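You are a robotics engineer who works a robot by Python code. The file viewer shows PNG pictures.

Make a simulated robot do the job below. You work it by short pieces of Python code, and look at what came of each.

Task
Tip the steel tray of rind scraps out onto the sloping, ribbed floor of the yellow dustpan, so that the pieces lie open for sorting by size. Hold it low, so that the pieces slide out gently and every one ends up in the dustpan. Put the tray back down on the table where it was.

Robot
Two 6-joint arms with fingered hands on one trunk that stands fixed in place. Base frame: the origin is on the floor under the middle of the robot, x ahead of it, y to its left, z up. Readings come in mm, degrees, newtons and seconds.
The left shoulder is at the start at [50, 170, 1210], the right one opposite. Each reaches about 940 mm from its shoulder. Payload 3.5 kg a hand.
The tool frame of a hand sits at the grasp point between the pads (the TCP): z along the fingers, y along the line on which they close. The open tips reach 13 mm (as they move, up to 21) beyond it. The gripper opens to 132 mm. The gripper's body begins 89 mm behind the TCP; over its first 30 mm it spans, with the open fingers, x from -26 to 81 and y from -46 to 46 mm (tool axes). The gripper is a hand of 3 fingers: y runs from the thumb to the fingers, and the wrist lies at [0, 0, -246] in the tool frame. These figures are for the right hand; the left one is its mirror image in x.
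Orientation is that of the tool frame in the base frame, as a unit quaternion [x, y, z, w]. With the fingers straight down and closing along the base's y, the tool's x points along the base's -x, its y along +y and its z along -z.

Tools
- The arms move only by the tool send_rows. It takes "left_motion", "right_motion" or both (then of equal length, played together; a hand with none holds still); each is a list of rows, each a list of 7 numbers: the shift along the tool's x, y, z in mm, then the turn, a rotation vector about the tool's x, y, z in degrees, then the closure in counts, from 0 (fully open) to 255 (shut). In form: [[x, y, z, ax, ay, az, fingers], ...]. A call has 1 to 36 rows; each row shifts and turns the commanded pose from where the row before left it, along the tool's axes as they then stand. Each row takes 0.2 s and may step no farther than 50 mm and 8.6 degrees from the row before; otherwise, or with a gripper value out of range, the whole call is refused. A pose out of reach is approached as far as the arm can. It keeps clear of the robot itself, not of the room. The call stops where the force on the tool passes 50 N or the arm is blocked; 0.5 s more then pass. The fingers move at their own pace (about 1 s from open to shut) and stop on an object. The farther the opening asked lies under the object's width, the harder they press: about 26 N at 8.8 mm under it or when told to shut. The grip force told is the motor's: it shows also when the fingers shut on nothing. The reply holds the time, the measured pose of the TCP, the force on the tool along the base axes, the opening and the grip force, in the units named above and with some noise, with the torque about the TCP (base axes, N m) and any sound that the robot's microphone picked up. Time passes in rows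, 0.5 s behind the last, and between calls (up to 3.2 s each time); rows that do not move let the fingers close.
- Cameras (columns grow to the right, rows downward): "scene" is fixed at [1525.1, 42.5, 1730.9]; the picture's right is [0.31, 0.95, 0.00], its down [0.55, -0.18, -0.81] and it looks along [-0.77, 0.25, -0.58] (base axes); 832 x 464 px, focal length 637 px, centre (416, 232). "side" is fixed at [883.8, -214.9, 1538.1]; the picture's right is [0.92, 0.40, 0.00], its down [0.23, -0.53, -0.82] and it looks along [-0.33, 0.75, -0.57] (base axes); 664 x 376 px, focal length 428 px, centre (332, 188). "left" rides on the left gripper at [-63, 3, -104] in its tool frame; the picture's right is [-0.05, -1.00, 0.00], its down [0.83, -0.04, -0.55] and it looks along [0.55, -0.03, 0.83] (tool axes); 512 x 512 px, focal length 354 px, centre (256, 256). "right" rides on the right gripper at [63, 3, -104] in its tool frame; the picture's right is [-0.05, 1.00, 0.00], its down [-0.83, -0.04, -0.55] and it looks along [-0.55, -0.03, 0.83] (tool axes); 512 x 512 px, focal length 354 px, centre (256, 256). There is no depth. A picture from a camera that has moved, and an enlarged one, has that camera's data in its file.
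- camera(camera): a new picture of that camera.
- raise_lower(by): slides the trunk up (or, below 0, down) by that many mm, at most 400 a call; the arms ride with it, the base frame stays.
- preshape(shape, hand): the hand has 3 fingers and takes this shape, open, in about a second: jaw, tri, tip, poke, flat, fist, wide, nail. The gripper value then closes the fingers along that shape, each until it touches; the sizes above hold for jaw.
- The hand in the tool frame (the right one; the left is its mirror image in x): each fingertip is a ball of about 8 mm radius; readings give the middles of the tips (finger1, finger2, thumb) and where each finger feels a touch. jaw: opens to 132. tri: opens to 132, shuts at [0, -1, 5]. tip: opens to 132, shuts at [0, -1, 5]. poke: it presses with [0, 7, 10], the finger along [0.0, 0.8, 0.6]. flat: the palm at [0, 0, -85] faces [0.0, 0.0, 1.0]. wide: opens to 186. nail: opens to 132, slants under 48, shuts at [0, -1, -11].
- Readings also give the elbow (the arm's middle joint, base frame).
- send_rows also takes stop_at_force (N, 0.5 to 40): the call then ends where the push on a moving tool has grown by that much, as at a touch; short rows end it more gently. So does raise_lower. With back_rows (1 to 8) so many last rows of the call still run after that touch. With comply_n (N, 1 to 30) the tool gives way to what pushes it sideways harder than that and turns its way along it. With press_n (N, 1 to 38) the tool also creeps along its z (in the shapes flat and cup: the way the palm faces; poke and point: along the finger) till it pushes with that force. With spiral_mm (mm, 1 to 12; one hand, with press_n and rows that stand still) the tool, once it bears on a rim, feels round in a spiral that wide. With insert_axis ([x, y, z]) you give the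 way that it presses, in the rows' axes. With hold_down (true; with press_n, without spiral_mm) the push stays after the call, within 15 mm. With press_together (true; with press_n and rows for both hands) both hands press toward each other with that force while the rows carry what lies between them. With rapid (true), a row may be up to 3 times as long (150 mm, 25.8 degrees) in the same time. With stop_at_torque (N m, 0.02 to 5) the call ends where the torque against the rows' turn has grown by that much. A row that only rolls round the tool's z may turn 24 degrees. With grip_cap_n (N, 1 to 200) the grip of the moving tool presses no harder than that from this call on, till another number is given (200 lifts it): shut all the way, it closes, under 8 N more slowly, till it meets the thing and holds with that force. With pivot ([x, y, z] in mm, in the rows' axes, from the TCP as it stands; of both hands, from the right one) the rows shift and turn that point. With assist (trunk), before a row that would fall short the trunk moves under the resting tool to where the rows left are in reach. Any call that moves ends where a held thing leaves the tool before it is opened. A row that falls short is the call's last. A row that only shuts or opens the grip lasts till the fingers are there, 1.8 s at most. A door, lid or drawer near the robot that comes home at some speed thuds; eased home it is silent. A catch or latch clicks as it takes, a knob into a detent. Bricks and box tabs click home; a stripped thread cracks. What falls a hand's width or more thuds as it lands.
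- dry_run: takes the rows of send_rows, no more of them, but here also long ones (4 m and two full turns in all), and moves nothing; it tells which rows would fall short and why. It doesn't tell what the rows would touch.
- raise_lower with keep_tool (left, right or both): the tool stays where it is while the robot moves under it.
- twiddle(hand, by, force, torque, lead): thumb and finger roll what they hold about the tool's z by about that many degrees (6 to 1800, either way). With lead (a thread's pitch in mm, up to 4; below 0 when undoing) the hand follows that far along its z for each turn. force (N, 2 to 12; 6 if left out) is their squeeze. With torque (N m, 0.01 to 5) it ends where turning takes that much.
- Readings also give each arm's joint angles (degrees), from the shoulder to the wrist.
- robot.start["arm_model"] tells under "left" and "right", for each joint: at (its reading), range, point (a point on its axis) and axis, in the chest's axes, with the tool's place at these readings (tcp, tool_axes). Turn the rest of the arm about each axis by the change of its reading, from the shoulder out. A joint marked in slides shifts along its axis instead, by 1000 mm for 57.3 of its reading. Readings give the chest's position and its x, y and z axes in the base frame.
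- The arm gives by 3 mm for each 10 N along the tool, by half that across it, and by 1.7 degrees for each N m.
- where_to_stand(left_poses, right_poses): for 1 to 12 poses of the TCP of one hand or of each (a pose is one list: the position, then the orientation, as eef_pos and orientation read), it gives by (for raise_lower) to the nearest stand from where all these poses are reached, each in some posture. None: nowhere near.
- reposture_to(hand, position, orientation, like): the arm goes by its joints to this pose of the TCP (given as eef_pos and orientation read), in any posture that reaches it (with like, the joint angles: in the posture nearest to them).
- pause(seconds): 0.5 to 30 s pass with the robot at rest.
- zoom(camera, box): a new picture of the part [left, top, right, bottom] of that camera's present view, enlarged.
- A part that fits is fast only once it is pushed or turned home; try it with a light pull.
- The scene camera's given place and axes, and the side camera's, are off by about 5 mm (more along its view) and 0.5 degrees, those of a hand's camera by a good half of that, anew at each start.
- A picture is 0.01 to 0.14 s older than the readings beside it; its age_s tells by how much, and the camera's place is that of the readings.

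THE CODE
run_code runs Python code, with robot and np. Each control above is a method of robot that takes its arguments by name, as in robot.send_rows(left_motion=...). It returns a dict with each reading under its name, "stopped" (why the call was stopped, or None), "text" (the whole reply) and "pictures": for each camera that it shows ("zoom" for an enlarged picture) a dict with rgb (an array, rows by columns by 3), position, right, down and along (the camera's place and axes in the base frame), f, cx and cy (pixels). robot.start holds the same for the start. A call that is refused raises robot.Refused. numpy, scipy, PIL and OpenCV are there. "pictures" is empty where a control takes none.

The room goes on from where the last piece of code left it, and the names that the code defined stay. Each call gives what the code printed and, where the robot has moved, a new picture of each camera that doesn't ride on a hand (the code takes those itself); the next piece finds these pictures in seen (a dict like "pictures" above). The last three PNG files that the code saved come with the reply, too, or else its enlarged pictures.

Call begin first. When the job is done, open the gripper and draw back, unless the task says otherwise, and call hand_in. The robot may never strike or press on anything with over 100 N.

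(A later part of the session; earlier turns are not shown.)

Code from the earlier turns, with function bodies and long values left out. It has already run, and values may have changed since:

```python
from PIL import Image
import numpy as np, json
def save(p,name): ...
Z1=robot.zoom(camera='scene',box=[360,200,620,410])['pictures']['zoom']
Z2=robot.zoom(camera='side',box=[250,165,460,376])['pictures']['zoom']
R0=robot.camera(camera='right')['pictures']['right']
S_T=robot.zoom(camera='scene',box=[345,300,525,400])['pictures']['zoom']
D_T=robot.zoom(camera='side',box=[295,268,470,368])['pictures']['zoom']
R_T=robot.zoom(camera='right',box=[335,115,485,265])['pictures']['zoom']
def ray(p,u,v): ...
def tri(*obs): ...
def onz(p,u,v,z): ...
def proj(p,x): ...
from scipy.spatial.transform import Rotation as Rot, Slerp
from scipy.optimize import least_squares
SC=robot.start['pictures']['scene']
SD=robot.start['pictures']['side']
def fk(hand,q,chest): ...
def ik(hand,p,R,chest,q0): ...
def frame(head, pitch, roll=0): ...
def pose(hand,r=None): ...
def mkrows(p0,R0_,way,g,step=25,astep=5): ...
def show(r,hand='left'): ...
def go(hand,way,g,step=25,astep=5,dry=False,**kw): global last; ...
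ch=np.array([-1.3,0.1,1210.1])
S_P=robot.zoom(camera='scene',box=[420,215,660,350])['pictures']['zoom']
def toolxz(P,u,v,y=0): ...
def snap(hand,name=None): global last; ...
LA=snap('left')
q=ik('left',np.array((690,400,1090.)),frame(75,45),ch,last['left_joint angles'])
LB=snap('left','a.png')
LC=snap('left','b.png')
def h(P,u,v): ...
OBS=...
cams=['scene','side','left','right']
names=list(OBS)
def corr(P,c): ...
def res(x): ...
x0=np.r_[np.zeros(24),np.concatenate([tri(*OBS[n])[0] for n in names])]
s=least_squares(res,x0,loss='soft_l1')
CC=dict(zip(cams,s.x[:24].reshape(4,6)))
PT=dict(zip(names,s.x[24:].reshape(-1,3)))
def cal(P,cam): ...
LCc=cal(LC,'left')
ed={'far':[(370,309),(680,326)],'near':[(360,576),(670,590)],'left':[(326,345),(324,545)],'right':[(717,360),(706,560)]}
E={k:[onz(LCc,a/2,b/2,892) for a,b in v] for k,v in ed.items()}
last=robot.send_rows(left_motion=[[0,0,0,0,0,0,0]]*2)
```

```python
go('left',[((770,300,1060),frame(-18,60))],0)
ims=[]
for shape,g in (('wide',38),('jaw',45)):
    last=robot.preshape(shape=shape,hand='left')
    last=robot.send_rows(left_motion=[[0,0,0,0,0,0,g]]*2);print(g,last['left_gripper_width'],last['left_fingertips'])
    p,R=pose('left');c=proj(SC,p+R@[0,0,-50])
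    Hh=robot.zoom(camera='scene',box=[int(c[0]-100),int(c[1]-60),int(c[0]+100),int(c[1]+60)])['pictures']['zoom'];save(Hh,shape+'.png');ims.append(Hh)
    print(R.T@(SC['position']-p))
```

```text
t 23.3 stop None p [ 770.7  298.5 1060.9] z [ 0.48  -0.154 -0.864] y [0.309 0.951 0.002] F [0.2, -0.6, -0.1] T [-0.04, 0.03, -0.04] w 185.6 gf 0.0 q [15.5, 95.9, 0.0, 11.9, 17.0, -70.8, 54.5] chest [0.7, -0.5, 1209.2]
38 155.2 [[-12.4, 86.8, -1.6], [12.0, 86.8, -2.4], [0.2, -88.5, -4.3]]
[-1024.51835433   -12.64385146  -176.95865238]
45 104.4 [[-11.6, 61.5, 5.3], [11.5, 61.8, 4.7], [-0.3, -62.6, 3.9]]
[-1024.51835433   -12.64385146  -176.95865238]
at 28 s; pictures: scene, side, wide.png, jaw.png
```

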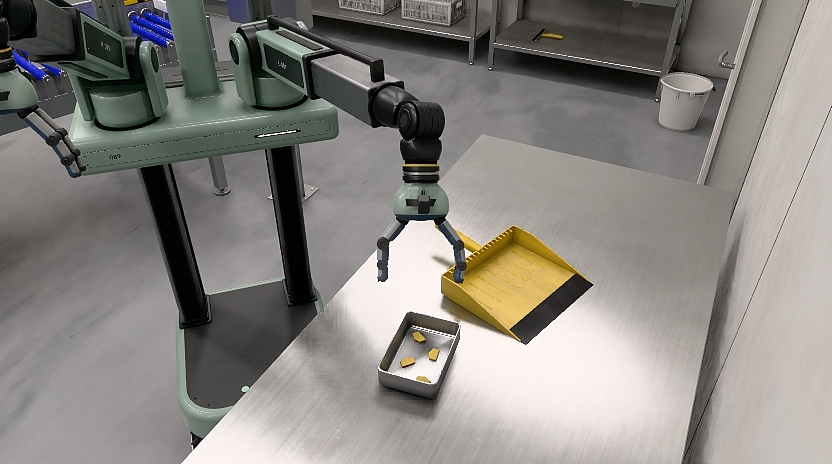

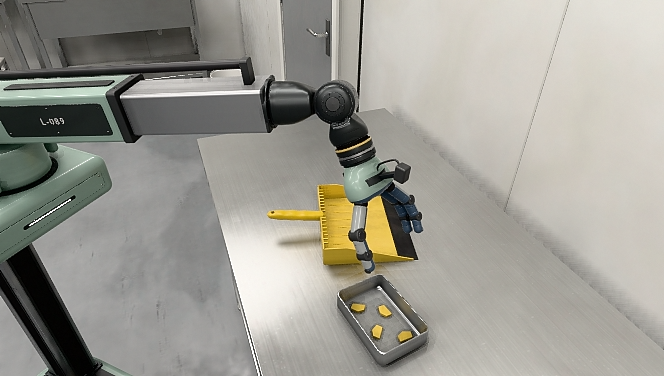

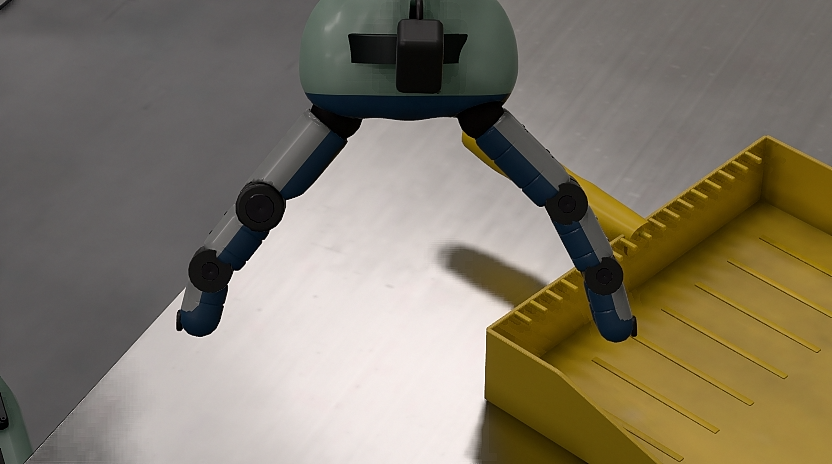

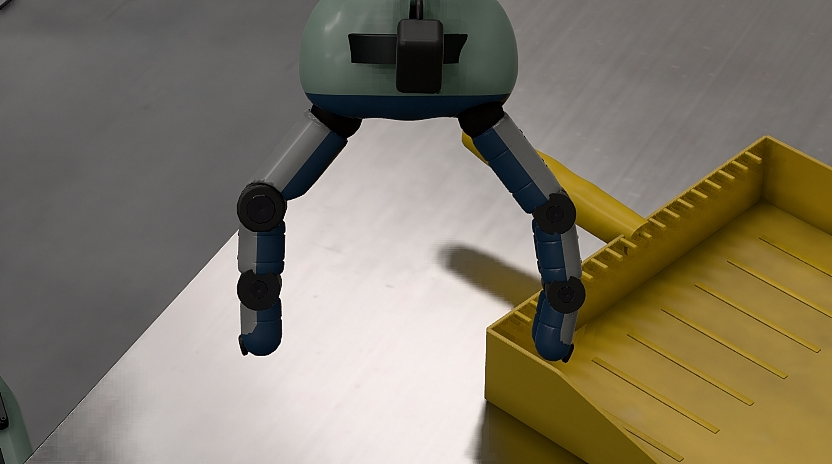

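```python
TC=np.array([768.1,301.7]);HU=-37.0;U=np.array([np.cos(np.radians(HU)),np.sin(np.radians(HU)),0]);V=np.array([-U[1],U[0],0]);ZZ=np.array([0,0,1.])
ZT=851.;EG=32.
G=np.r_[TC,ZT+26]-30*U;RG=frame(HU,EG)
lip_t=RG.T@(np.r_[TC,892]+79*U-G);print(G,lip_t)
PO=np.array([547.6,506.9,0]);PA=np.array([.882,.471,0]);PB=np.array([-.471,.882,0])
def pan(a,b,z): return PO+a*PA+b*PB+z*ZZ
def topan(x): d=np.array(x)-PO;return np.array([d@PA,d@PB,x[2]-ZT]).round(0)
def tp(lip,P,th):
    R=frame(P,EG+th);return (np.array(lip)-R@lip_t,R)
ch=np.array(last['chest position'])
path=[(G+120*ZZ,RG),(G,RG),(G+110*ZZ,RG),tp(pan(150,-90,1000),-45,15),tp(pan(130,-20,965),-60,35),tp(pan(110,10,945),-80,50),tp(pan(100,20,930),-115,58)]+[tp(pan(100,20,868+max(0,41*np.cos(np.radians(t)))),-115,t) for t in (70,80,90,100,110,120,130,140)]
q=last['left_joint angles']
for p,R in path:
    q=ik('left',p,R,ch,q);print(p.round(0),q.round(1),'cam',topan(p+R@[-82,0,-107]),topan(p+R@[-75,0,-140]),'wrist',topan(p+R@[0,0,-246]))
```

```text
[744.1409347  319.75445069 877.        ] [-7.04819212e+01  1.37581699e-14  8.44884535e+01]
[744. 320. 997.] [ 27.7  82.1   0.   10.3  58.2 -64.5   6.9] cam [  65. -215.  272.] [  52. -186.  284.] wrist [ -3. -68. 276.]
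[744. 320. 877.] [ 27.7  71.2   0.   11.9  63.4 -59.1  -3.9] cam [  65. -215.  152.] [  52. -186.  164.] wrist [ -3. -68. 156.]
[744. 320. 987.] [ 27.7  81.1   0.   10.4  58.6 -64.    6. ] cam [  65. -215.  262.] [  52. -186.  274.] wrist [ -3. -68. 266.]
[ 645.  575. 1014.] [ 47.9  88.7   0.   16.6  43.  -91.   -3. ] cam [114.  27. 297.] [106.  53. 316.] wrist [ 69. 175. 343.]
[ 623.  635. 1015.] [ 46.4  92.4   0.   19.5  22.3 -98.6 -14.2] cam [128.  44. 295.] [127.  64. 322.] wrist [124. 174. 391.]
[ 626.  648. 1019.] [ 42.   93.9   0.   19.9   6.9 -98.2 -31.3] cam [115.  24. 285.] [118.  35. 317.] wrist [146. 120. 411.]
[ 656.  636. 1014.] [ 37.6  93.8   0.   19.8   0.  -93.8 -62.6] cam [ 91.  13. 270.] [ 96.  17. 303.] wrist [156.  62. 409.]
[648. 618. 979.] [ 35.   90.8   0.   16.2  -6.  -80.5 -59.5] cam [ 59. -11. 216.] [ 59. -11. 250.] wrist [100.  20. 369.]
[641. 602. 980.] [ 32.4  89.8   0.   13.3 -12.3 -71.5 -55.4] cam [ 34. -29. 197.] [ 29. -33. 231.] wrist [ 53. -15. 357.]
[633. 585. 977.] [ 29.5  87.7   0.   10.6 -20.3 -62.3 -49.1] cam [ 11. -47. 173.] [  2. -54. 205.] wrist [  8. -49. 335.]
[625. 568. 978.] [ 26.4  85.    0.    8.3 -31.  -54.2 -39.9] cam [ -9. -62. 152.] [-23. -72. 181.] wrist [-35. -81. 310.]
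[617. 551. 976.] [ 23.1  81.    0.    6.4 -45.5 -47.6 -26.6] cam [-26. -75. 126.] [-44. -88. 152.] wrist [ -74. -110.  276.]
[609. 534. 970.] [ 19.8  75.9   0.    5.2 -64.1 -44.1  -8.8] cam [-40. -85.  97.] [ -60. -100.  118.] wrist [-107. -135.  234.]
[602. 519. 961.] [ 16.9  69.9   0.    4.7 -84.1 -45.3  10.7] cam [-48. -91.  65.] [ -72. -109.   82.] wrist [-134. -156.  186.]
[595. 505. 950.] [  14.6   63.6    0.     5.1 -101.5  -51.2   27.6] cam [-53. -95.  32.] [ -78. -114.   44.] wrist [-154. -171.  133.]
at 28 s; pictures: none, as the robot has not moved
```

```python
last=robot.send_rows(left_motion=[[0,0,0,0,0,0,0]]*2)
go('left',[(G+130*ZZ,RG)],0)
go('left',[(G+55*ZZ,RG)],0,step=15)
LD=snap('left','a.png');LDc=cal(LD,'left')
import cv2
def traypts(c,u,v,z0,n=ZZ,L=79,W=54,Hh=41,r=12):
    pts=[]
    for sx,sy,a0 in ((1,1,0),(-1,1,90),(-1,-1,180),(1,-1,270)):
        for a in np.radians(np.linspace(a0,a0+90,5)):
            pts.append(c+u*(sx*(L-r)+r*np.cos(a))+v*(sy*(W-r)+r*np.sin(a))+n*z0)
    return np.array(pts)
def overlay(P,polys,name,k=2):
    im=np.ascontiguousarray(np.array(Image.fromarray(np.asarray(P['rgb']).astype('uint8')).resize((P['rgb'].shape[1]*k,P['rgb'].shape[0]*k),Image.BICUBIC)))
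    for pts in polys:
        cv2.polylines(im,[np.array([proj(P,x)*k for x in pts]).round().astype(np.int32)],True,(255,0,0),1,cv2.LINE_AA)
    Image.fromarray(im).save(name)
overlay(LDc,[traypts(np.r_[TC,0],U,V,892)],'a.png')
```

```text
t 31.7 stop None p [ 742.8  319.1 1006. ] z [ 0.678 -0.511 -0.528] y [ 0.601  0.799 -0.003] F [0.0, -0.2, 0.4] T [-0.03, 0.0, -0.01] w 131.2 gf 0.0 q [27.5, 83.0, 0.0, 10.1, 58.0, -64.8, 8.0] chest [0.6, -0.4, 1209.2]
t 33.4 stop None p [745.1 319.  931.1] z [ 0.673 -0.511 -0.535] y [ 0.604  0.797 -0.001] F [0.0, -0.8, -0.2] T [0.01, -0.04, -0.01] w 131.2 gf 0.1 q [27.5, 76.1, 0.0, 11.0, 60.6, -61.2, 1.3] chest [0.6, -0.4, 1209.2]
at 34 s; pictures: scene, side, a.png
```

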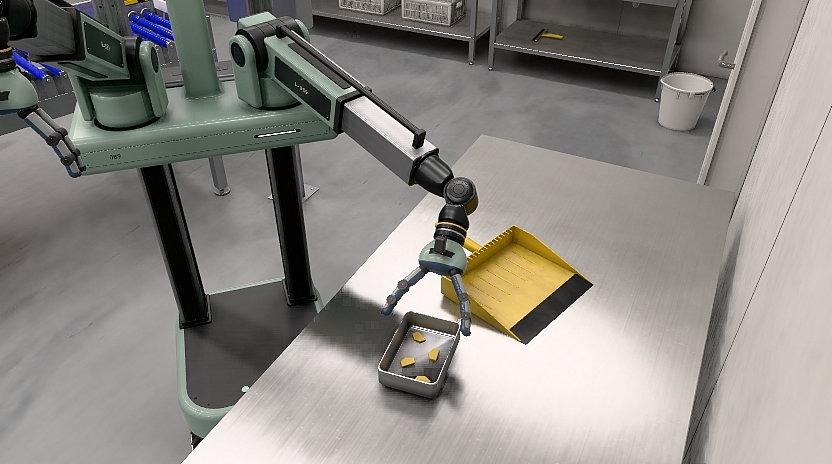

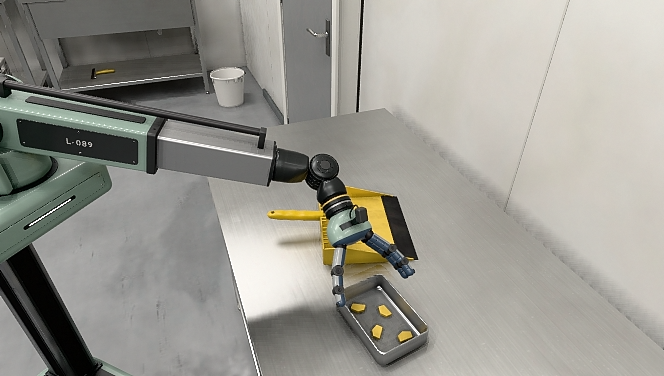

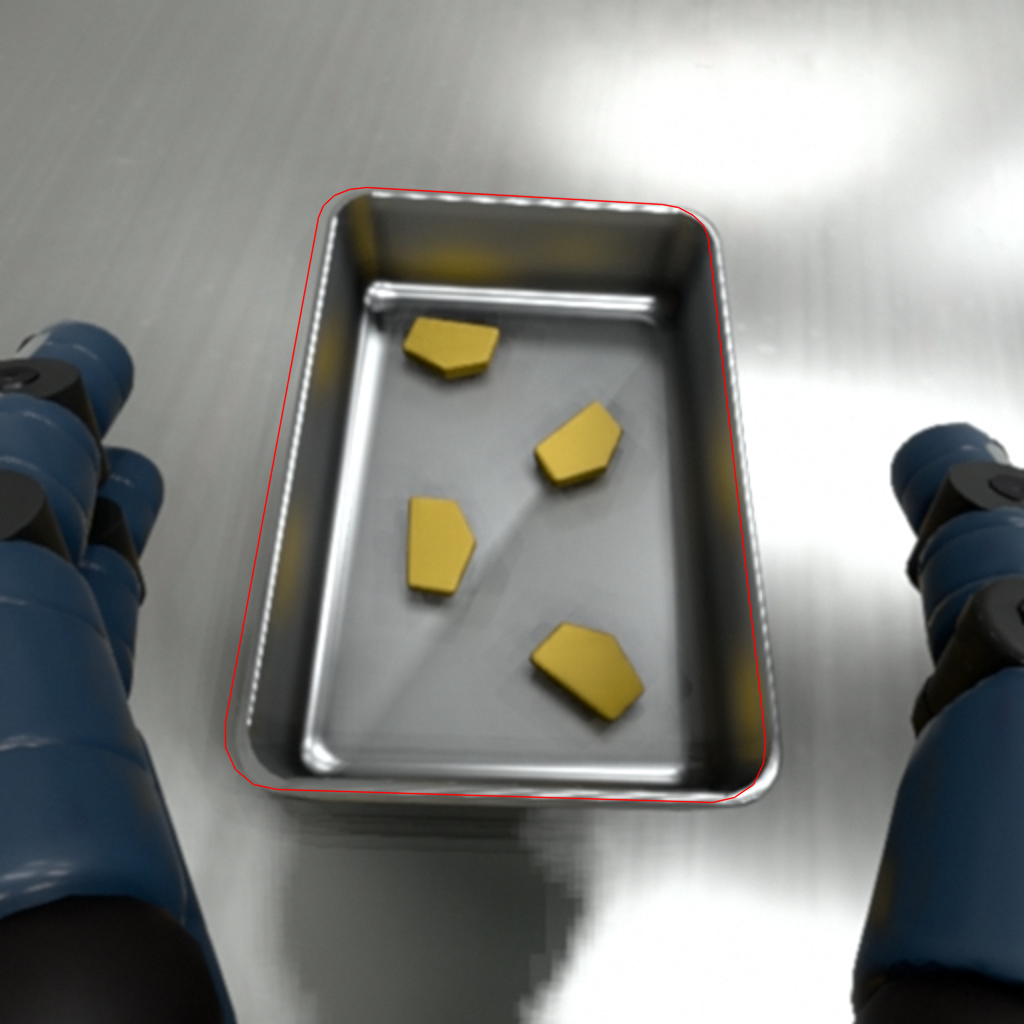

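```python
TC=TC-2.3*V[:2]
G=np.r_[TC,ZT+26]-30*U
go('left',[(G+40*ZZ,RG)],0,step=10)
go('left',[(G+2*ZZ,RG)],0,step=5,stop_at_force=3)
LE=snap('left');LEc=cal(LE,'left');show(last)
p,R=pose('left')
balls=[]
for t in last['left_fingertips']:
    c=p+R@np.array(t);d=c-LEc['position'];d/=np.linalg.norm(d);e1=np.cross(d,ZZ);e1/=np.linalg.norm(e1);e2=np.cross(d,e1)
    balls.append([c+8*(e1*np.cos(a)+e2*np.sin(a)) for a in np.linspace(0,6.28,20)])
overlay(LEc,[traypts(np.r_[TC,0],U,V,892)]+balls,'a.png')
save(robot.zoom(camera='scene',box=[345,280,545,400])['pictures']['zoom'],'b.png')
save(robot.zoom(camera='side',box=[275,240,475,368])['pictures']['zoom'],'c.png')
```

```text
t 34.7 stop None p [742.7 317.5 917.5] z [ 0.676 -0.508 -0.533] y [ 0.601  0.799 -0.   ] F [0.0, -0.1, 0.2] T [0.02, 0.0, -0.05] w 131.2 gf 0.1 q [27.5, 74.8, 0.0, 11.1, 61.3, -60.6, 0.0] chest [0.6, -0.4, 1209.2]
t 37.2 stop stopped in row 8 (left hand): the force on the tool changed by as much as was asked; the commanded pose now lies on the row's line, as far along as the tool got p [741.6 317.7 882. ] z [ 0.674 -0.518 -0.527] y [0.612 0.791 0.005] F [0.6, -0.1, 0.6] T [0.01, -0.01, -0.04] w 130.6 gf 0.0 q [27.7, 71.5, 0.0, 11.7, 63.3, -59.6, -4.3] chest [0.6, -0.4, 1209.2]
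    left_touch: [-, [18.0, 54.0, -44.9], -]
t 37.7 stop None p [741.5 318.  882.2] z [ 0.676 -0.515 -0.527] y [0.609 0.793 0.005] F [0.3, 1.4, 0.5] T [0.07, -0.01, -0.04] w 131.1 gf 0.0 q [27.7, 71.5, 0.0, 11.7, 63.4, -59.6, -4.3] chest [0.5, -0.3, 1209.2]
at 38 s; pictures: scene, side, a.png, b.png, c.png
```

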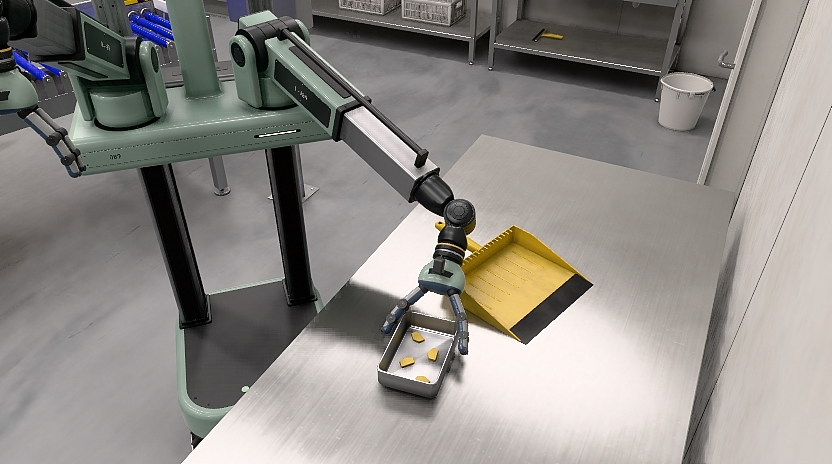

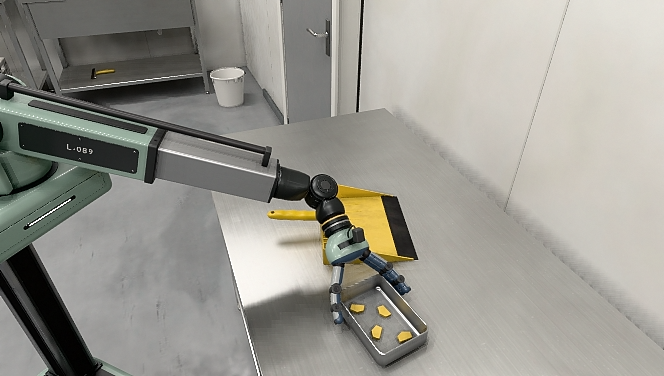

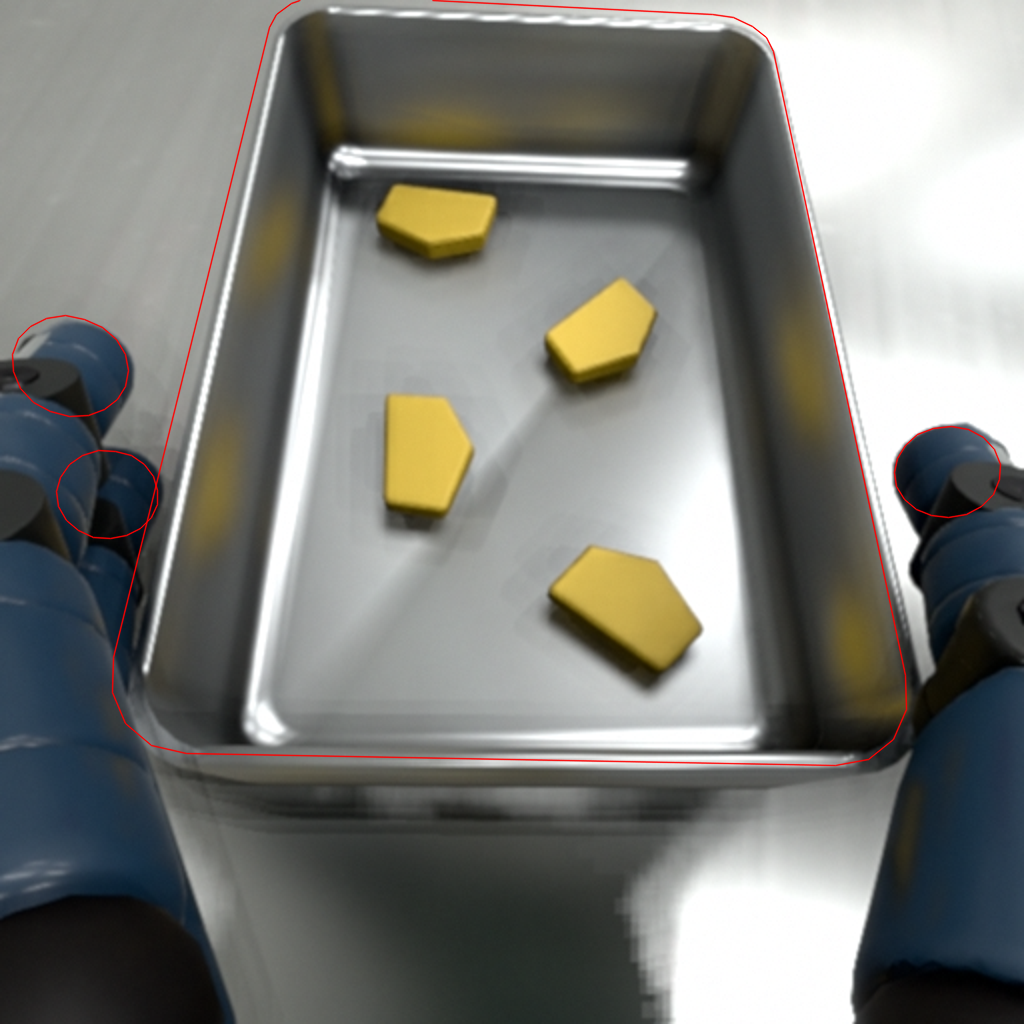

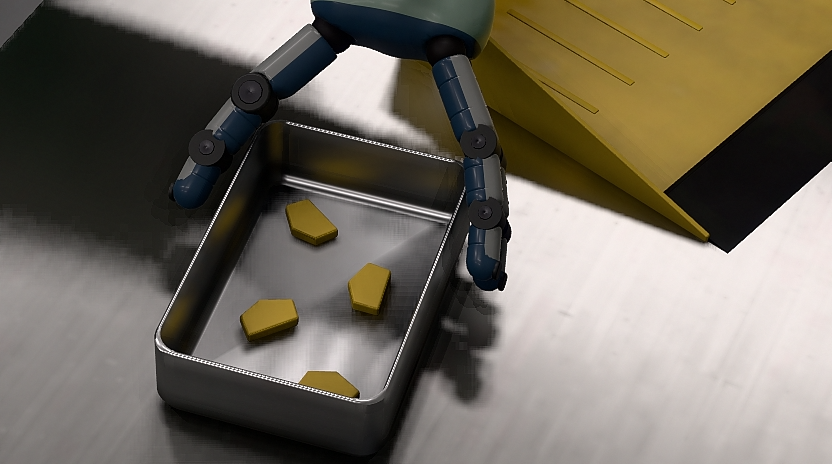

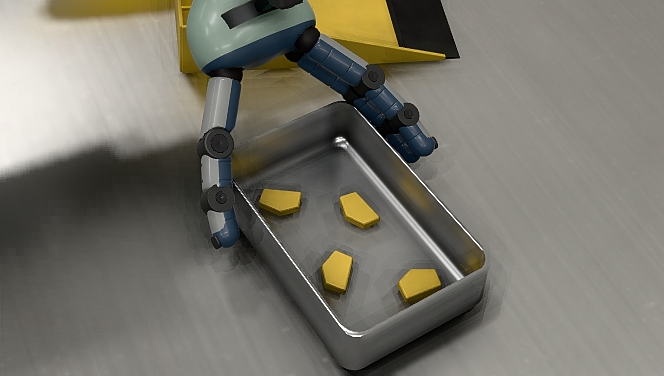

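```python
# outer rim edge samples (2x px): side index: +u,-u,+v,-v
EDG={'LC':(LCc,{'+v':[(370,309),(680,326)],'-v':[(360,576),(670,590)],'-u':[(326,345),(324,545)],'+u':[(717,360),(706,560)]}),
'LD':(LDc,{'+u':[(380,190),(670,205)],'-u':[(300,793),(700,806)],'+v':[(326,225),(240,720)],'-v':[(724,255),(781,740)]}),
'LE':(LEc,{'+u':[(340,6),(720,23)],'-u':[(230,758),(820,770)],'+v':[(268,60),(138,660)],'-v':[(783,80),(915,660)]})}
def edge_res(P,ed,cx,cy,hd,z,L,W):
    u=np.array([np.cos(np.radians(hd)),np.sin(np.radians(hd))]);v=np.array([-u[1],u[0]]);r=[]
    for k,pts in ed.items():
        for a,b in pts:
            o,d=ray(P,a/2,b/2);x=(o+d*(z-o[2])/d[2])[:2]-(cx,cy)
            r.append((1 if k[0]=='+' else -1)*(x@(u if k[1]=='u' else v))-(L if k[1]=='u' else W))
    return r
def f(x): return np.r_[edge_res(*EDG['LC'],*x[:3],*x[6:]),edge_res(*EDG['LD'],*x[:3],*x[6:]),edge_res(*EDG['LE'],*x[3:6],*x[6:])]
s=least_squares(f,[767,300,-37,767,300,-37,892,79,54]);print(s.x.round(1),s.fun.round(1))
p,R=pose('left');d=np.r_[s.x[3:5],0]-p;print('centre rel TCP u,v',d@U,d@V)
```

```text
[767.2 300.5 -37.1 764.8 298.9 -36.5 890.8  79.1  54.4] [ 1.8  1.2 -2.5 -1.6  0.6 -0.5 -0.5  0.3  0.4  1.   0.4  0.6 -1.1 -1.5
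  2.6  2.  -0.5 -0.7 -1.  -0.2  0.1 -0.6 -0.2 -0.3]
centre rel TCP u,v 30.15520613668451 -1.2429633881883995
at 38 s; pictures: none, as the robot has not moved
```

```python
TC0=np.array([766.5,300.2]);TC1=np.array([764.8,298.9])
RG=frame(-36.7,EG)
G=np.r_[TC1,877]-36*U
go('left',[(G+5*ZZ,RG)],0,step=3)
go('left',[(G,RG)],0,step=2,stop_at_force=3)
if not last['stopped']:
    last=robot.send_rows(left_motion=[[0,0,0,0,0,0,g] for g in (10,20,28,34,40,46,52,60,70,80,80,80)]);print(last['text'])
LF=snap('left','a.png');LFc=cal(LF,'left')
save(robot.zoom(camera='scene',box=[345,280,545,400])['pictures']['zoom'],'b.png')
save(robot.zoom(camera='side',box=[275,240,475,368])['pictures']['zoom'],'c.png')
```

```text
t 38.8 stop None p [735.7 322.1 880.5] z [ 0.679 -0.506 -0.532] y [ 0.596  0.803 -0.003] F [0.3, -1.4, 0.6] T [0.0, 0.02, -0.03] w 131.1 gf 0.2 q [27.9, 71.5, 0.0, 11.4, 63.0, -59.1, -3.4] chest [0.6, -0.4, 1209.2]
t 40.1 stop stopped in row 2 (left hand): the force on the tool changed by as much as was asked; the commanded pose now lies on the row's line, as far along as the tool got p [736.1 319.6 878.9] z [ 0.679 -0.503 -0.535] y [0.596 0.803 0.001] F [-0.2, 1.8, 1.7] T [0.09, 0.03, -0.01] w 131.1 gf 0.0 q [27.8, 71.3, 0.0, 11.4, 63.0, -58.7, -3.5] chest [0.5, -0.3, 1209.2]
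    left_touch: [-, [15.3, 52.9, -44.0], -]
at 41 s; pictures: scene, side, a.png, b.png, c.png
```

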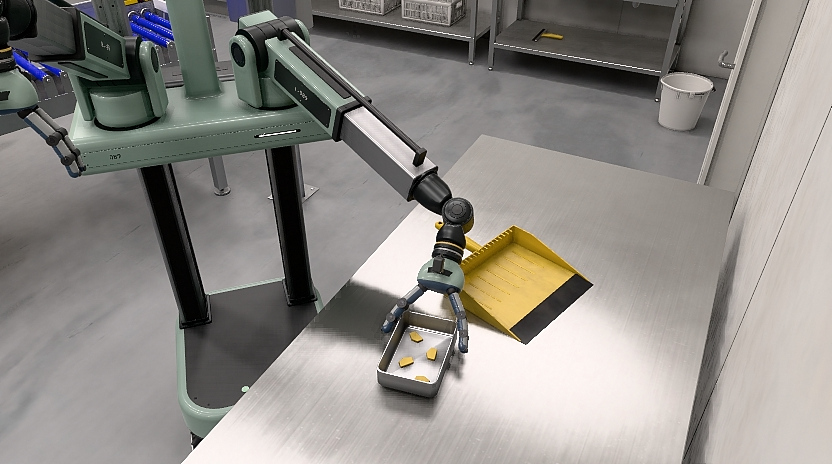

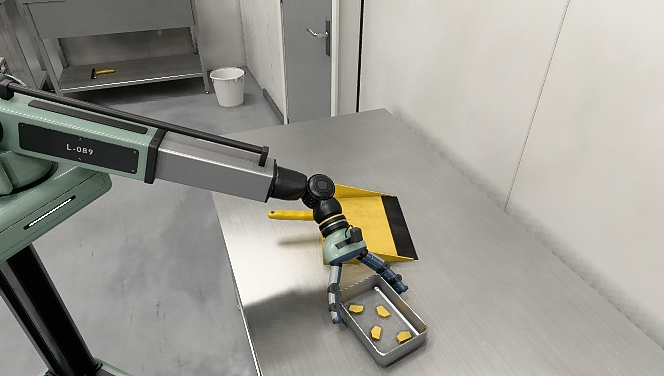

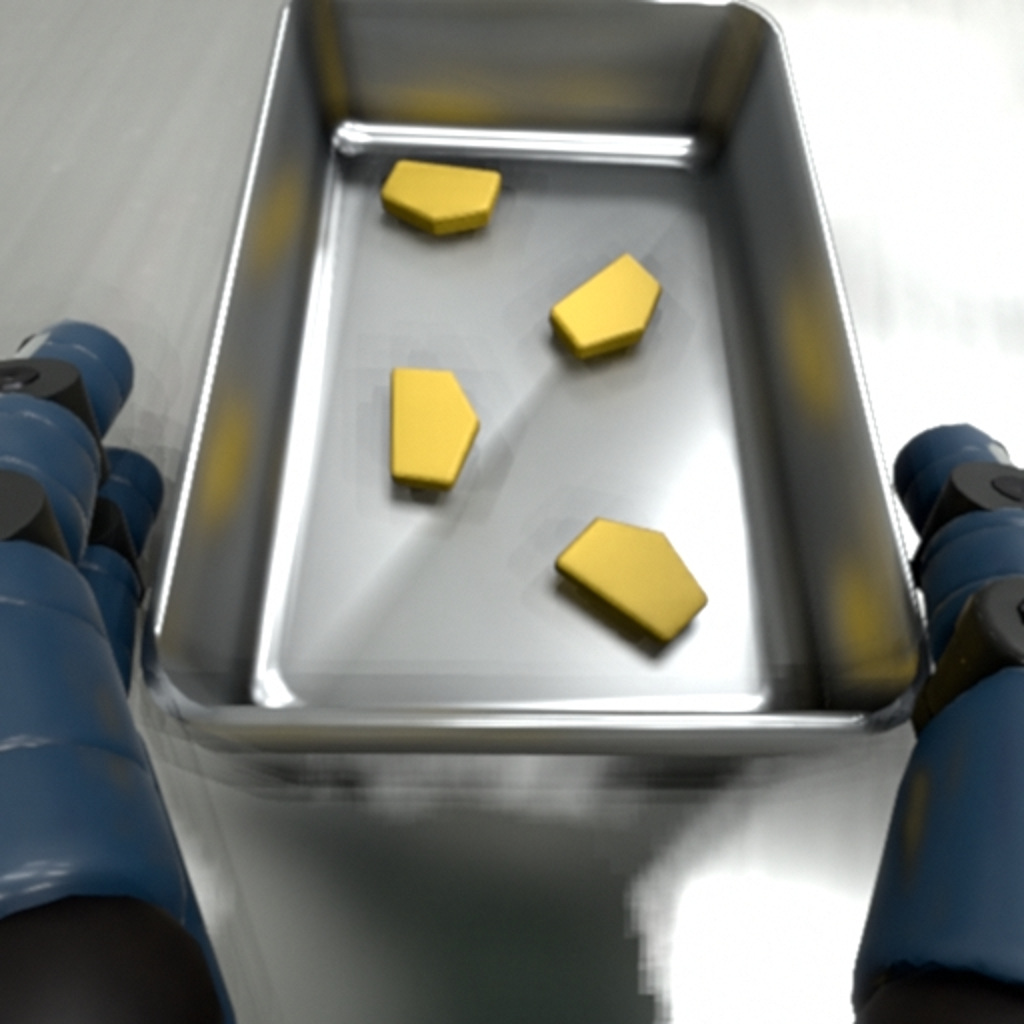

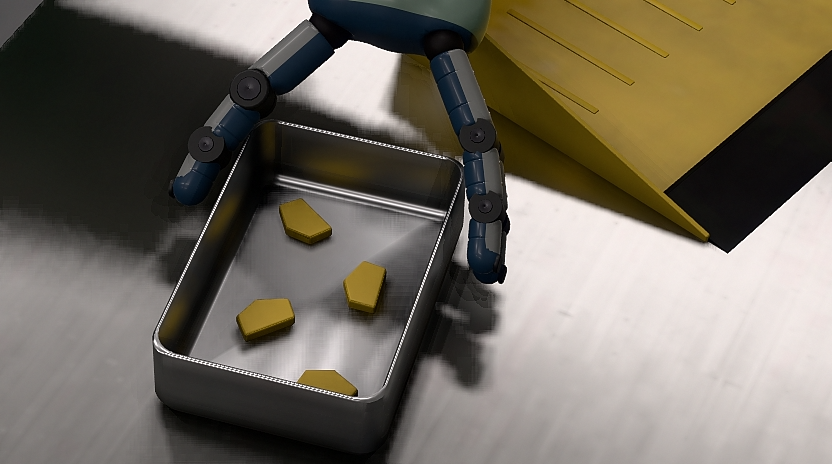

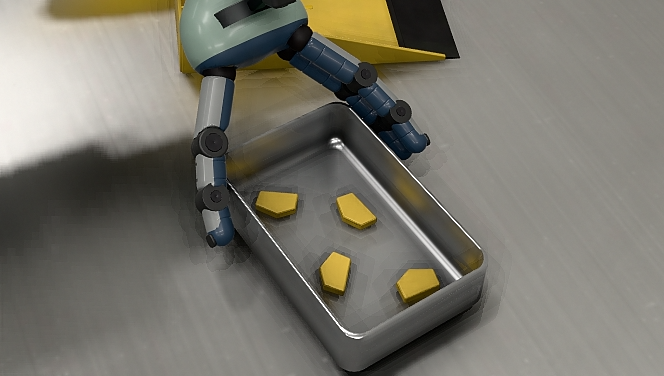

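```python
EG=35.;RG=frame(-36.7,EG)
p,R=pose('left')
G=p-5*U-1.0*V;G[2]=877
go('left',[(G+2*ZZ,RG)],0,step=2,astep=1)
go('left',[(G,RG)],0,step=1,stop_at_force=3)
if not last['stopped']:
    last=robot.send_rows(left_motion=[[0,0,0,0,0,0,g] for g in (10,20,28,34,40,46,52,60,70,80,80,80)]);print(last['text'])
LF=snap('left','a.png');LFc=cal(LF,'left')
save(robot.zoom(camera='scene',box=[345,280,545,400])['pictures']['zoom'],'b.png')
save(robot.zoom(camera='side',box=[275,240,475,368])['pictures']['zoom'],'c.png')
```

```text
t 41.8 stop None p [731.9 321.2 878.6] z [ 0.659 -0.488 -0.572] y [ 0.594  0.804 -0.001] F [-0.4, 0.0, 0.1] T [-0.03, 0.03, -0.03] w 131.1 gf 0.0 q [27.7, 72.1, 0.0, 11.2, 59.6, -59.1, -1.0] chest [0.6, -0.4, 1209.2]
t 42.7 stop None p [731.7 321.5 877.6] z [ 0.654 -0.495 -0.572] y [ 0.602  0.798 -0.003] F [0.5, -1.1, 1.7] T [-0.02, 0.04, 0.02] w 131.1 gf 0.1 q [27.8, 72.0, 0.0, 11.3, 59.5, -59.6, -1.3] chest [0.5, -0.5, 1209.2]
    left_touch: [-, [13.5, 52.2, -40.9], [5.0, -57.1, -29.4]]
t: 45.5
left_eef_pos: [731.4, 321.7, 877.7]
left_orientation: [0.281, 0.841, -0.147, 0.438]
left_force: [0.1, -0.8, 2.8]
left_mean force: [-0.08, -0.94, 2.15]
left_torque: [0.11, 0.05, 0.06]
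left_gripper_width: 121.6
left_grasp_force: 26.3
left_shape: jaw
left_fingertips: [[-12.1, 62.6, 9.0], [11.9, 63.4, 7.5], [0.7, -63.7, 7.2]]
left_touch: [[-11.7, 56.0, 7.0], [12.5, 54.1, -40.9], [2.0, -54.7, -24.6]]
left_joint angles: [27.8, 72.0, 0.0, 11.3, 59.4, -59.5, -1.3]
left_elbow: [486.7, 399.5, 1050.9]
right_eef_pos: [559.7, -260.3, 1240.2]
right_orientation: [0.085, 0.992, -0.009, 0.087]
right_force: [0.5, -0.3, -0.9]
right_mean force: [0.17, 0.12, 0.14]
right_torque: [-0.03, 0.0, 0.02]
right_gripper_width: 131.9
right_grasp_force: 0.1
right_shape: jaw
right_fingertips: [[12.0, 73.6, 5.1], [-12.1, 74.2, 4.8], [-0.4, -74.9, 3.6]]
right_joint angles: [10.0, 120.0, 0.0, 7.3, 0.0, -109.9, -90.2]
right_elbow: [433.3, -239.3, 1432.5]
left joints allow a turn about the tool's z of: [170.0, -170.0]
trunk travel left (down, up): [-695.0, 15.0]
chest position: [0.4, -0.5, 1209.2]
chest axes: [[1.0, 0.0, 0.0], [0.0, 1.0, 0.0], [0.0, 0.0, 1.0]]
at 46 s; pictures: scene, side, a.png, b.png, c.png
```

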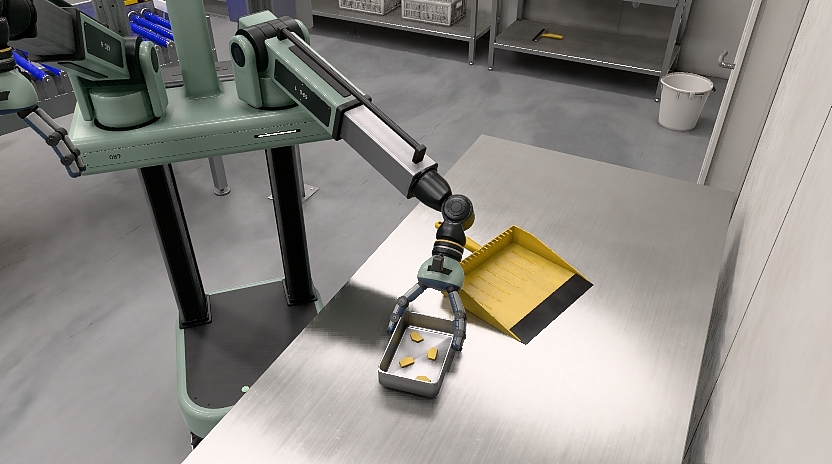

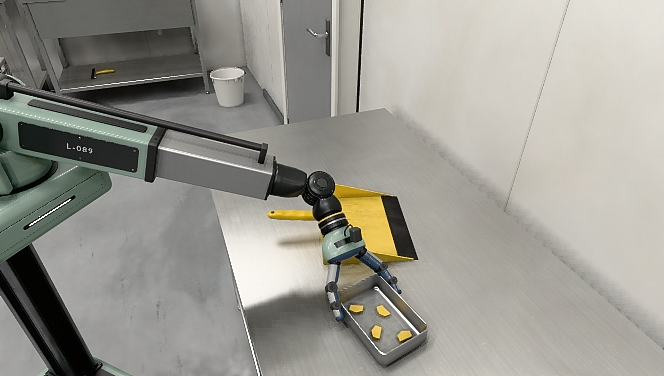

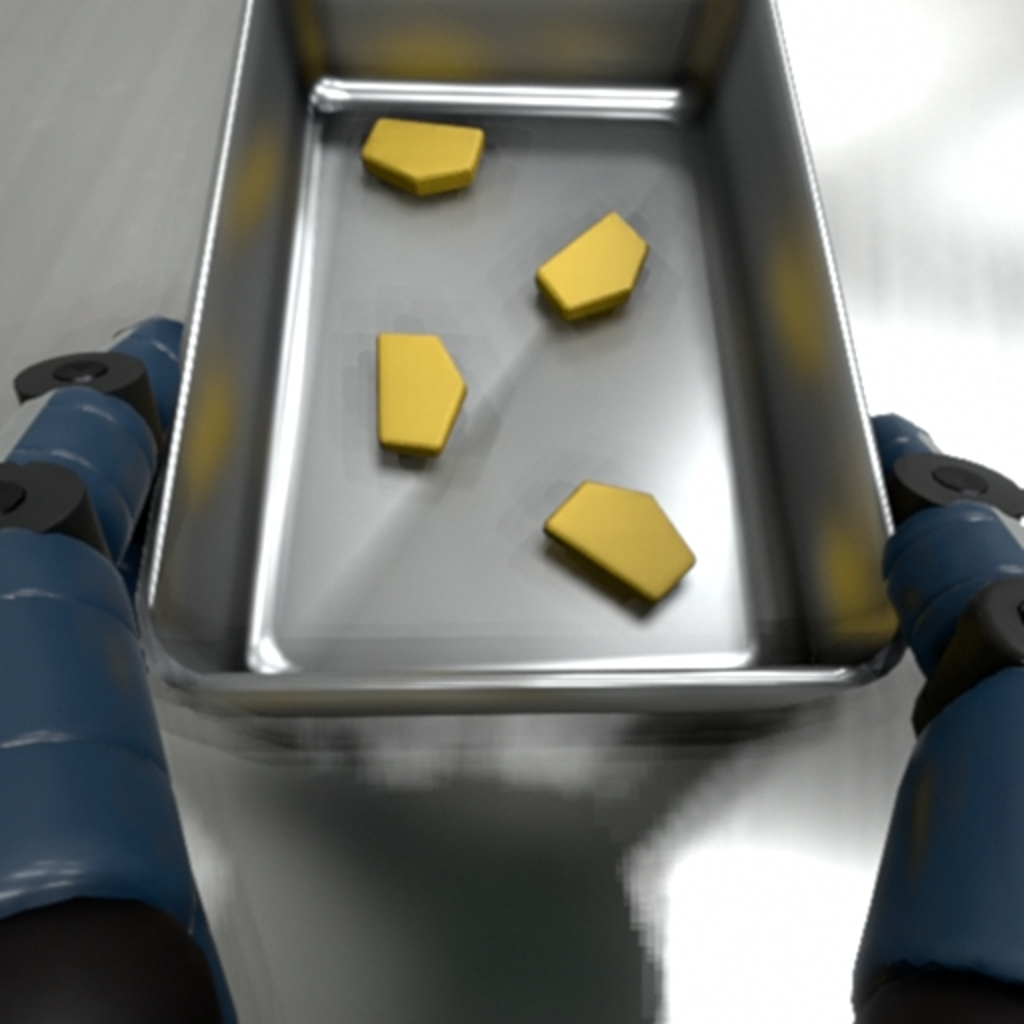

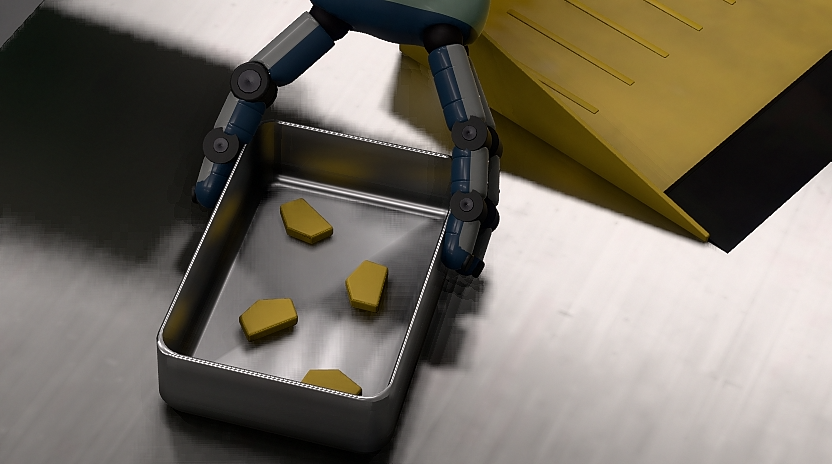

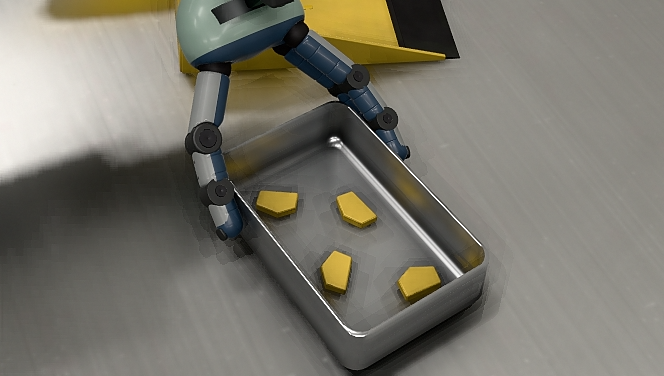

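```python
GP,GR=pose('left');GR_=GR.copy();print(GP,GR)
GRIP=80
go('left',[(GP+20*ZZ,GR)],GRIP,step=4)
LG=snap('left','a.png');print(last['left_force'],last['left_torque'],last.get('left_touch'),last['left_fingertips'],last['text'][:400])
save(robot.zoom(camera='scene',box=[345,280,545,400])['pictures']['zoom'],'b.png')
save(robot.zoom(camera='side',box=[275,240,475,368])['pictures']['zoom'],'c.png')
```

```text
[731.3 321.7 877.7] [[-0.45822476  0.60159749  0.65430156]
 [ 0.34397491  0.79879863 -0.49356054]
 [-0.81957997 -0.00109833 -0.57296375]]
t 47.5 stop None p [731.4 323.3 897.2] z [ 0.652 -0.495 -0.574] y [ 0.603  0.798 -0.003] F [0.1, 1.1, -1.9] T [0.04, 0.05, -0.01] w 114.4 gf 25.5 q [27.9, 73.7, 0.0, 11.0, 58.5, -60.5, 0.4] chest [0.8, -0.3, 1209.2]
    left_touch: [[-11.6, 54.8, 7.7], [12.7, 54.7, 7.3], [0.3, -55.3, -3.4]]
[-0.3, -0.3, -1.8] [0.05, 0.07, 0.01] [[-11.0, 55.0, 8.7], [12.0, 54.9, 8.1], [0.2, -55.3, -2.9]] [[-11.9, 59.6, 8.6], [11.9, 60.7, 6.5], [-0.1, -60.2, 6.3]] t: 48.0
left_eef_pos: [731.6, 323.2, 897.3]
left_orientation: [0.281, 0.841, -0.148, 0.437]
left_force: [-0.3, -0.3, -1.8]
left_mean force: [0.31, -0.35, -2.56]
left_torque: [0.05, 0.07, 0.01]
left_gripper_width: 113.8
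left_grasp_force: 26.4
left_shape: jaw
left_fingertips: [[-11.9, 59.6, 8.6], [11.9, 60.7, 6.5], [-0.1, -60.2, 6.3]]
left_touch: [[-11.0, 55.0, 8.7], [12.0, 54.9, 8.1], [0.2, -55.3,
at 48 s; pictures: scene, side, a.png, b.png, c.png
```

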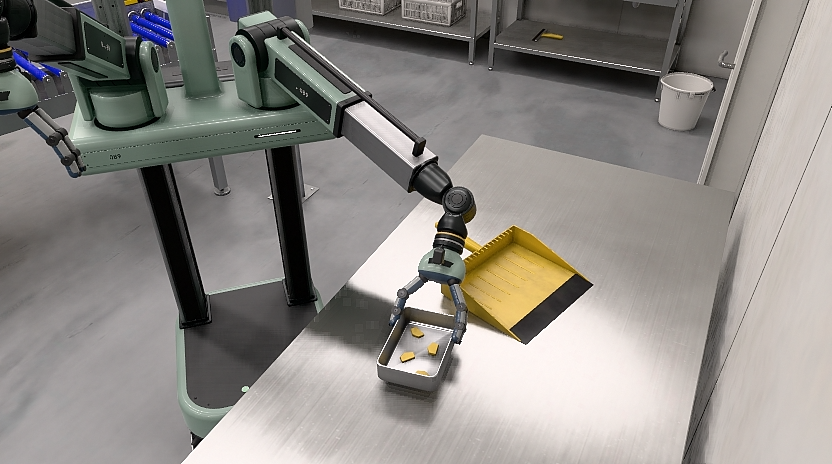

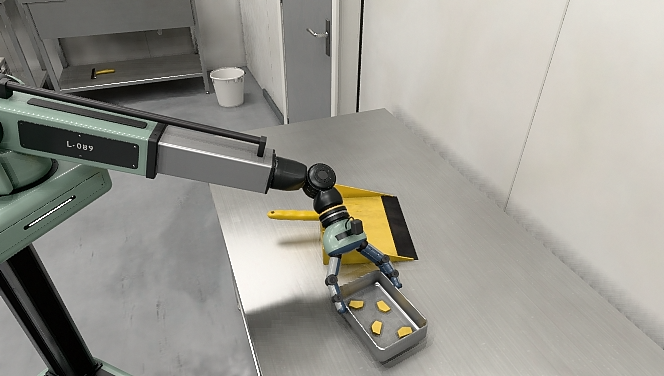

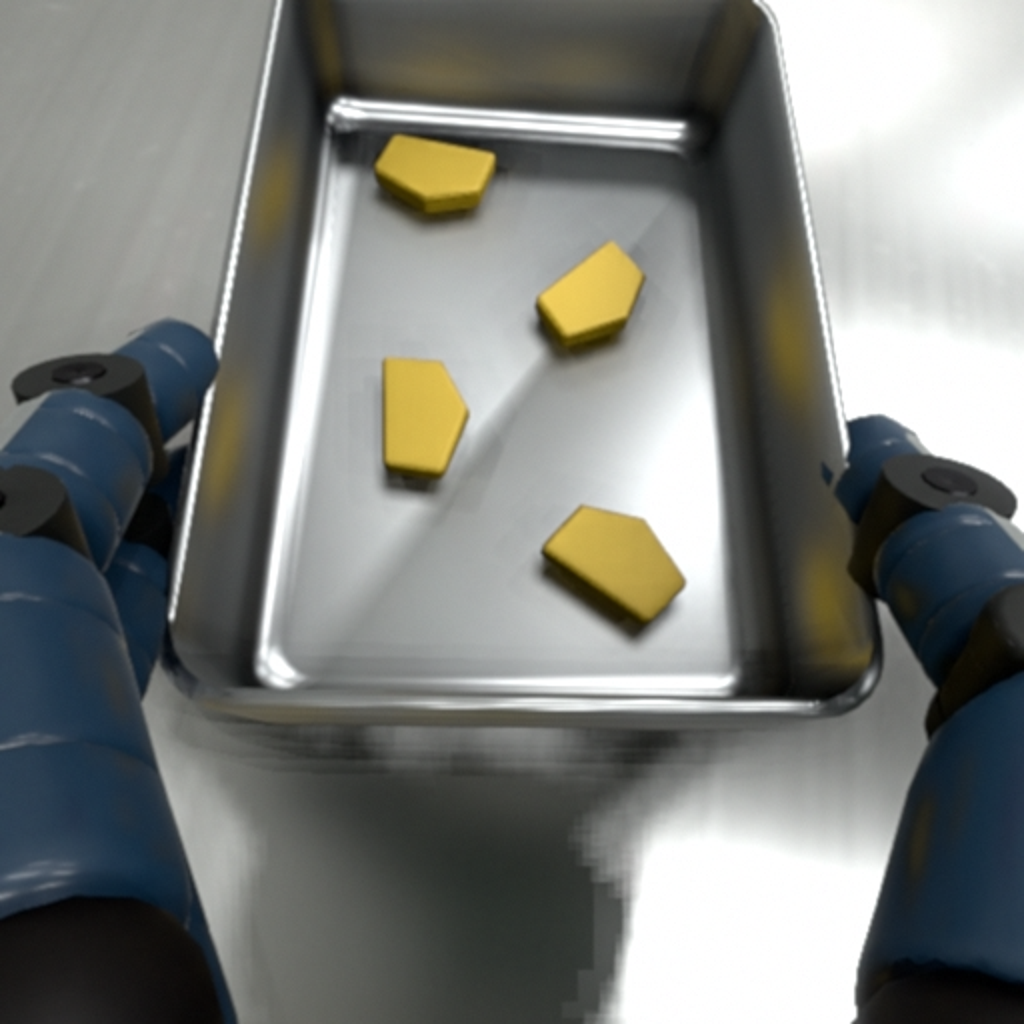

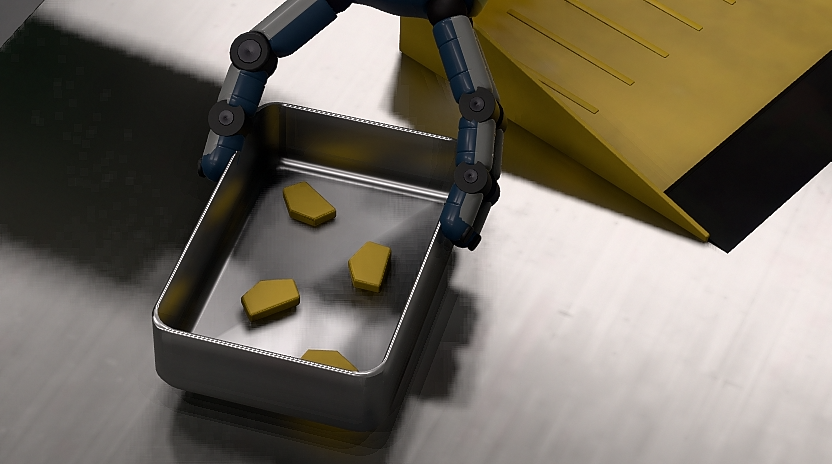

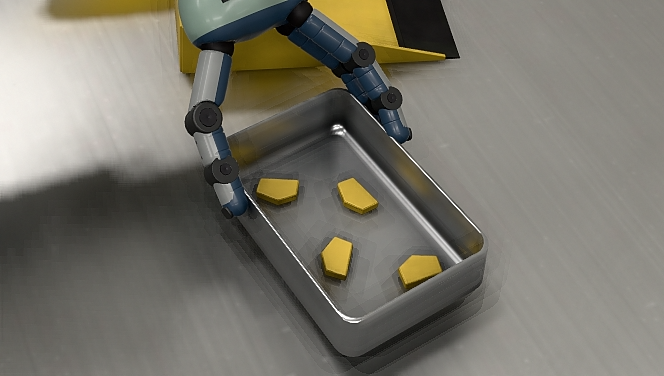

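```python
def blobs(P,minA=150):
    im=np.asarray(P['rgb']).astype('uint8');hsv=cv2.cvtColor(im,cv2.COLOR_RGB2HSV)
    m=((hsv[...,0]>15)&(hsv[...,0]<35)&(hsv[...,1]>120)&(hsv[...,2]>140)).astype('uint8')
    n,l,st,c=cv2.connectedComponentsWithStats(m);o=[(c[i]+.5,st[i,4]) for i in range(1,n) if st[i,4]>minA]
    return sorted(o,key=lambda t:t[0][1])
bF=blobs(LF);bG=blobs(LG);print(bF,bG)
LGc=cal(LG,'left')
X=np.array([onz(LFc,*b[0],860.5) for b in bF]+[onz(LFc,160,47,853),onz(LFc,341,51,853),onz(LFc,133,328,853),onz(LFc,373,328,853)])
uvG=np.array([b[0] for b in bG]+[(170,57),(342,65),(139,334),(365,342)])
Xt=(X-LF['tcp'])@LF['R']
def f(x):
    Y=Rot.from_rotvec(np.radians(x[3:])).apply(Xt)+x[:3];W=Y@LG['R'].T+LG['tcp']
    return (np.array([proj(LGc,w) for w in W])-uvG).ravel()
s=least_squares(f,np.zeros(6));print('tool shift',s.x.round(1),s.fun.round(1));d=LG['R']@s.x[:3];print('u,v,z',d@U,d@V,d[2])
```

```text
[(array([212.33885542,  74.33433735]), np.int32(1328)), (array([297.63026316, 132.30394737]), np.int32(1520)), (array([208.4869935 , 195.37343672]), np.int32(1999)), (array([311.8243838 , 267.39392606]), np.int32(2272))] [(array([218.05116279,  83.7751938 ]), np.int32(1290)), (array([296.82330301, 146.48530441]), np.int32(1429)), (array([210.60761854, 207.48508258]), np.int32(1877)), (array([308.92179863, 278.99462366]), np.int32(2046))]
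tool shift [ 7.8  0.2  2.5  0.7 -1.2  1.3] [-0.1  2.9  2.3  0.4  1.  -0.1 -0.4  1.2 -2.7 -0.5  2.  -0.4 -1.7 -0.4
 -0.1 -2.8]
u,v,z -2.3872152544124945 0.19848303617283766 -7.8166813931002626
at 48 s; pictures: none, as the robot has not moved
```

```python
p,R=pose('left')
tgt=p+np.r_[TC0,0]-(np.r_[(p+38.6*U)[:2],0]);print(tgt-p)
go('left',[(tgt-4*ZZ,RG)],GRIP,step=2)
go('left',[(tgt-16*ZZ,RG)],GRIP,step=1.5,stop_at_force=2.5)
last=robot.send_rows(left_motion=[[0,0,0,0,0,0,g] for g in (55,45,35,25,10,0,0)]);show(last);print(last.get('left_touch'))
LH=snap('left','a.png');LHc=cal(LH,'left')
overlay(LHc,[traypts(np.r_[TC0,0],U,V,890.8,W=54.4)],'a.png')
save(robot.zoom(camera='scene',box=[345,280,545,400])['pictures']['zoom'],'b.png')
```

```text
[4.07266931 0.23005989 0.        ]
t 49.0 stop None p [734.2 322.5 891.8] z [ 0.659 -0.493 -0.568] y [ 0.598  0.801 -0.001] F [0.5, 0.1, -2.0] T [0.05, 0.07, 0.01] w 113.2 gf 25.7 q [27.6, 73.3, 0.0, 11.2, 59.1, -59.6, 0.1] chest [0.8, -0.3, 1209.2]
    left_touch: [[-11.1, 54.8, 7.7], [12.3, 55.3, 7.8], [-0.5, -55.8, -3.2]]
t 51.2 stop stopped in row 8 (left hand): the force on the tool changed by as much as was asked; the commanded pose now lies on the row's line, as far along as the tool got p [737.  324.1 885.2] z [ 0.658 -0.491 -0.571] y [ 0.596  0.803 -0.004] F [-0.4, -0.9, -0.1] T [-0.02, 0.18, 0.04] w 113.1 gf 26.1 q [27.6, 72.9, 0.0, 11.4, 59.1, -59.5, 0.0] chest [0.6, -0.4, 1209.2]
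    left_touch: [[-10.7, 54.1, 10.1], [12.5, 55.2, 8.8], [-0.9, -55.6, -2.2]]
t 53.3 stop None p [736.4 322.8 886. ] z [ 0.658 -0.485 -0.576] y [0.595 0.804 0.003] F [-0.5, -1.0, -0.3] T [-0.02, -0.01, 0.0] w 131.9 gf 0.0 q [27.4, 72.9, 0.0, 11.3, 58.9, -59.1, -0.2] chest [0.6, -0.4, 1209.2]
None
at 54 s; pictures: scene, side, a.png, b.png
```

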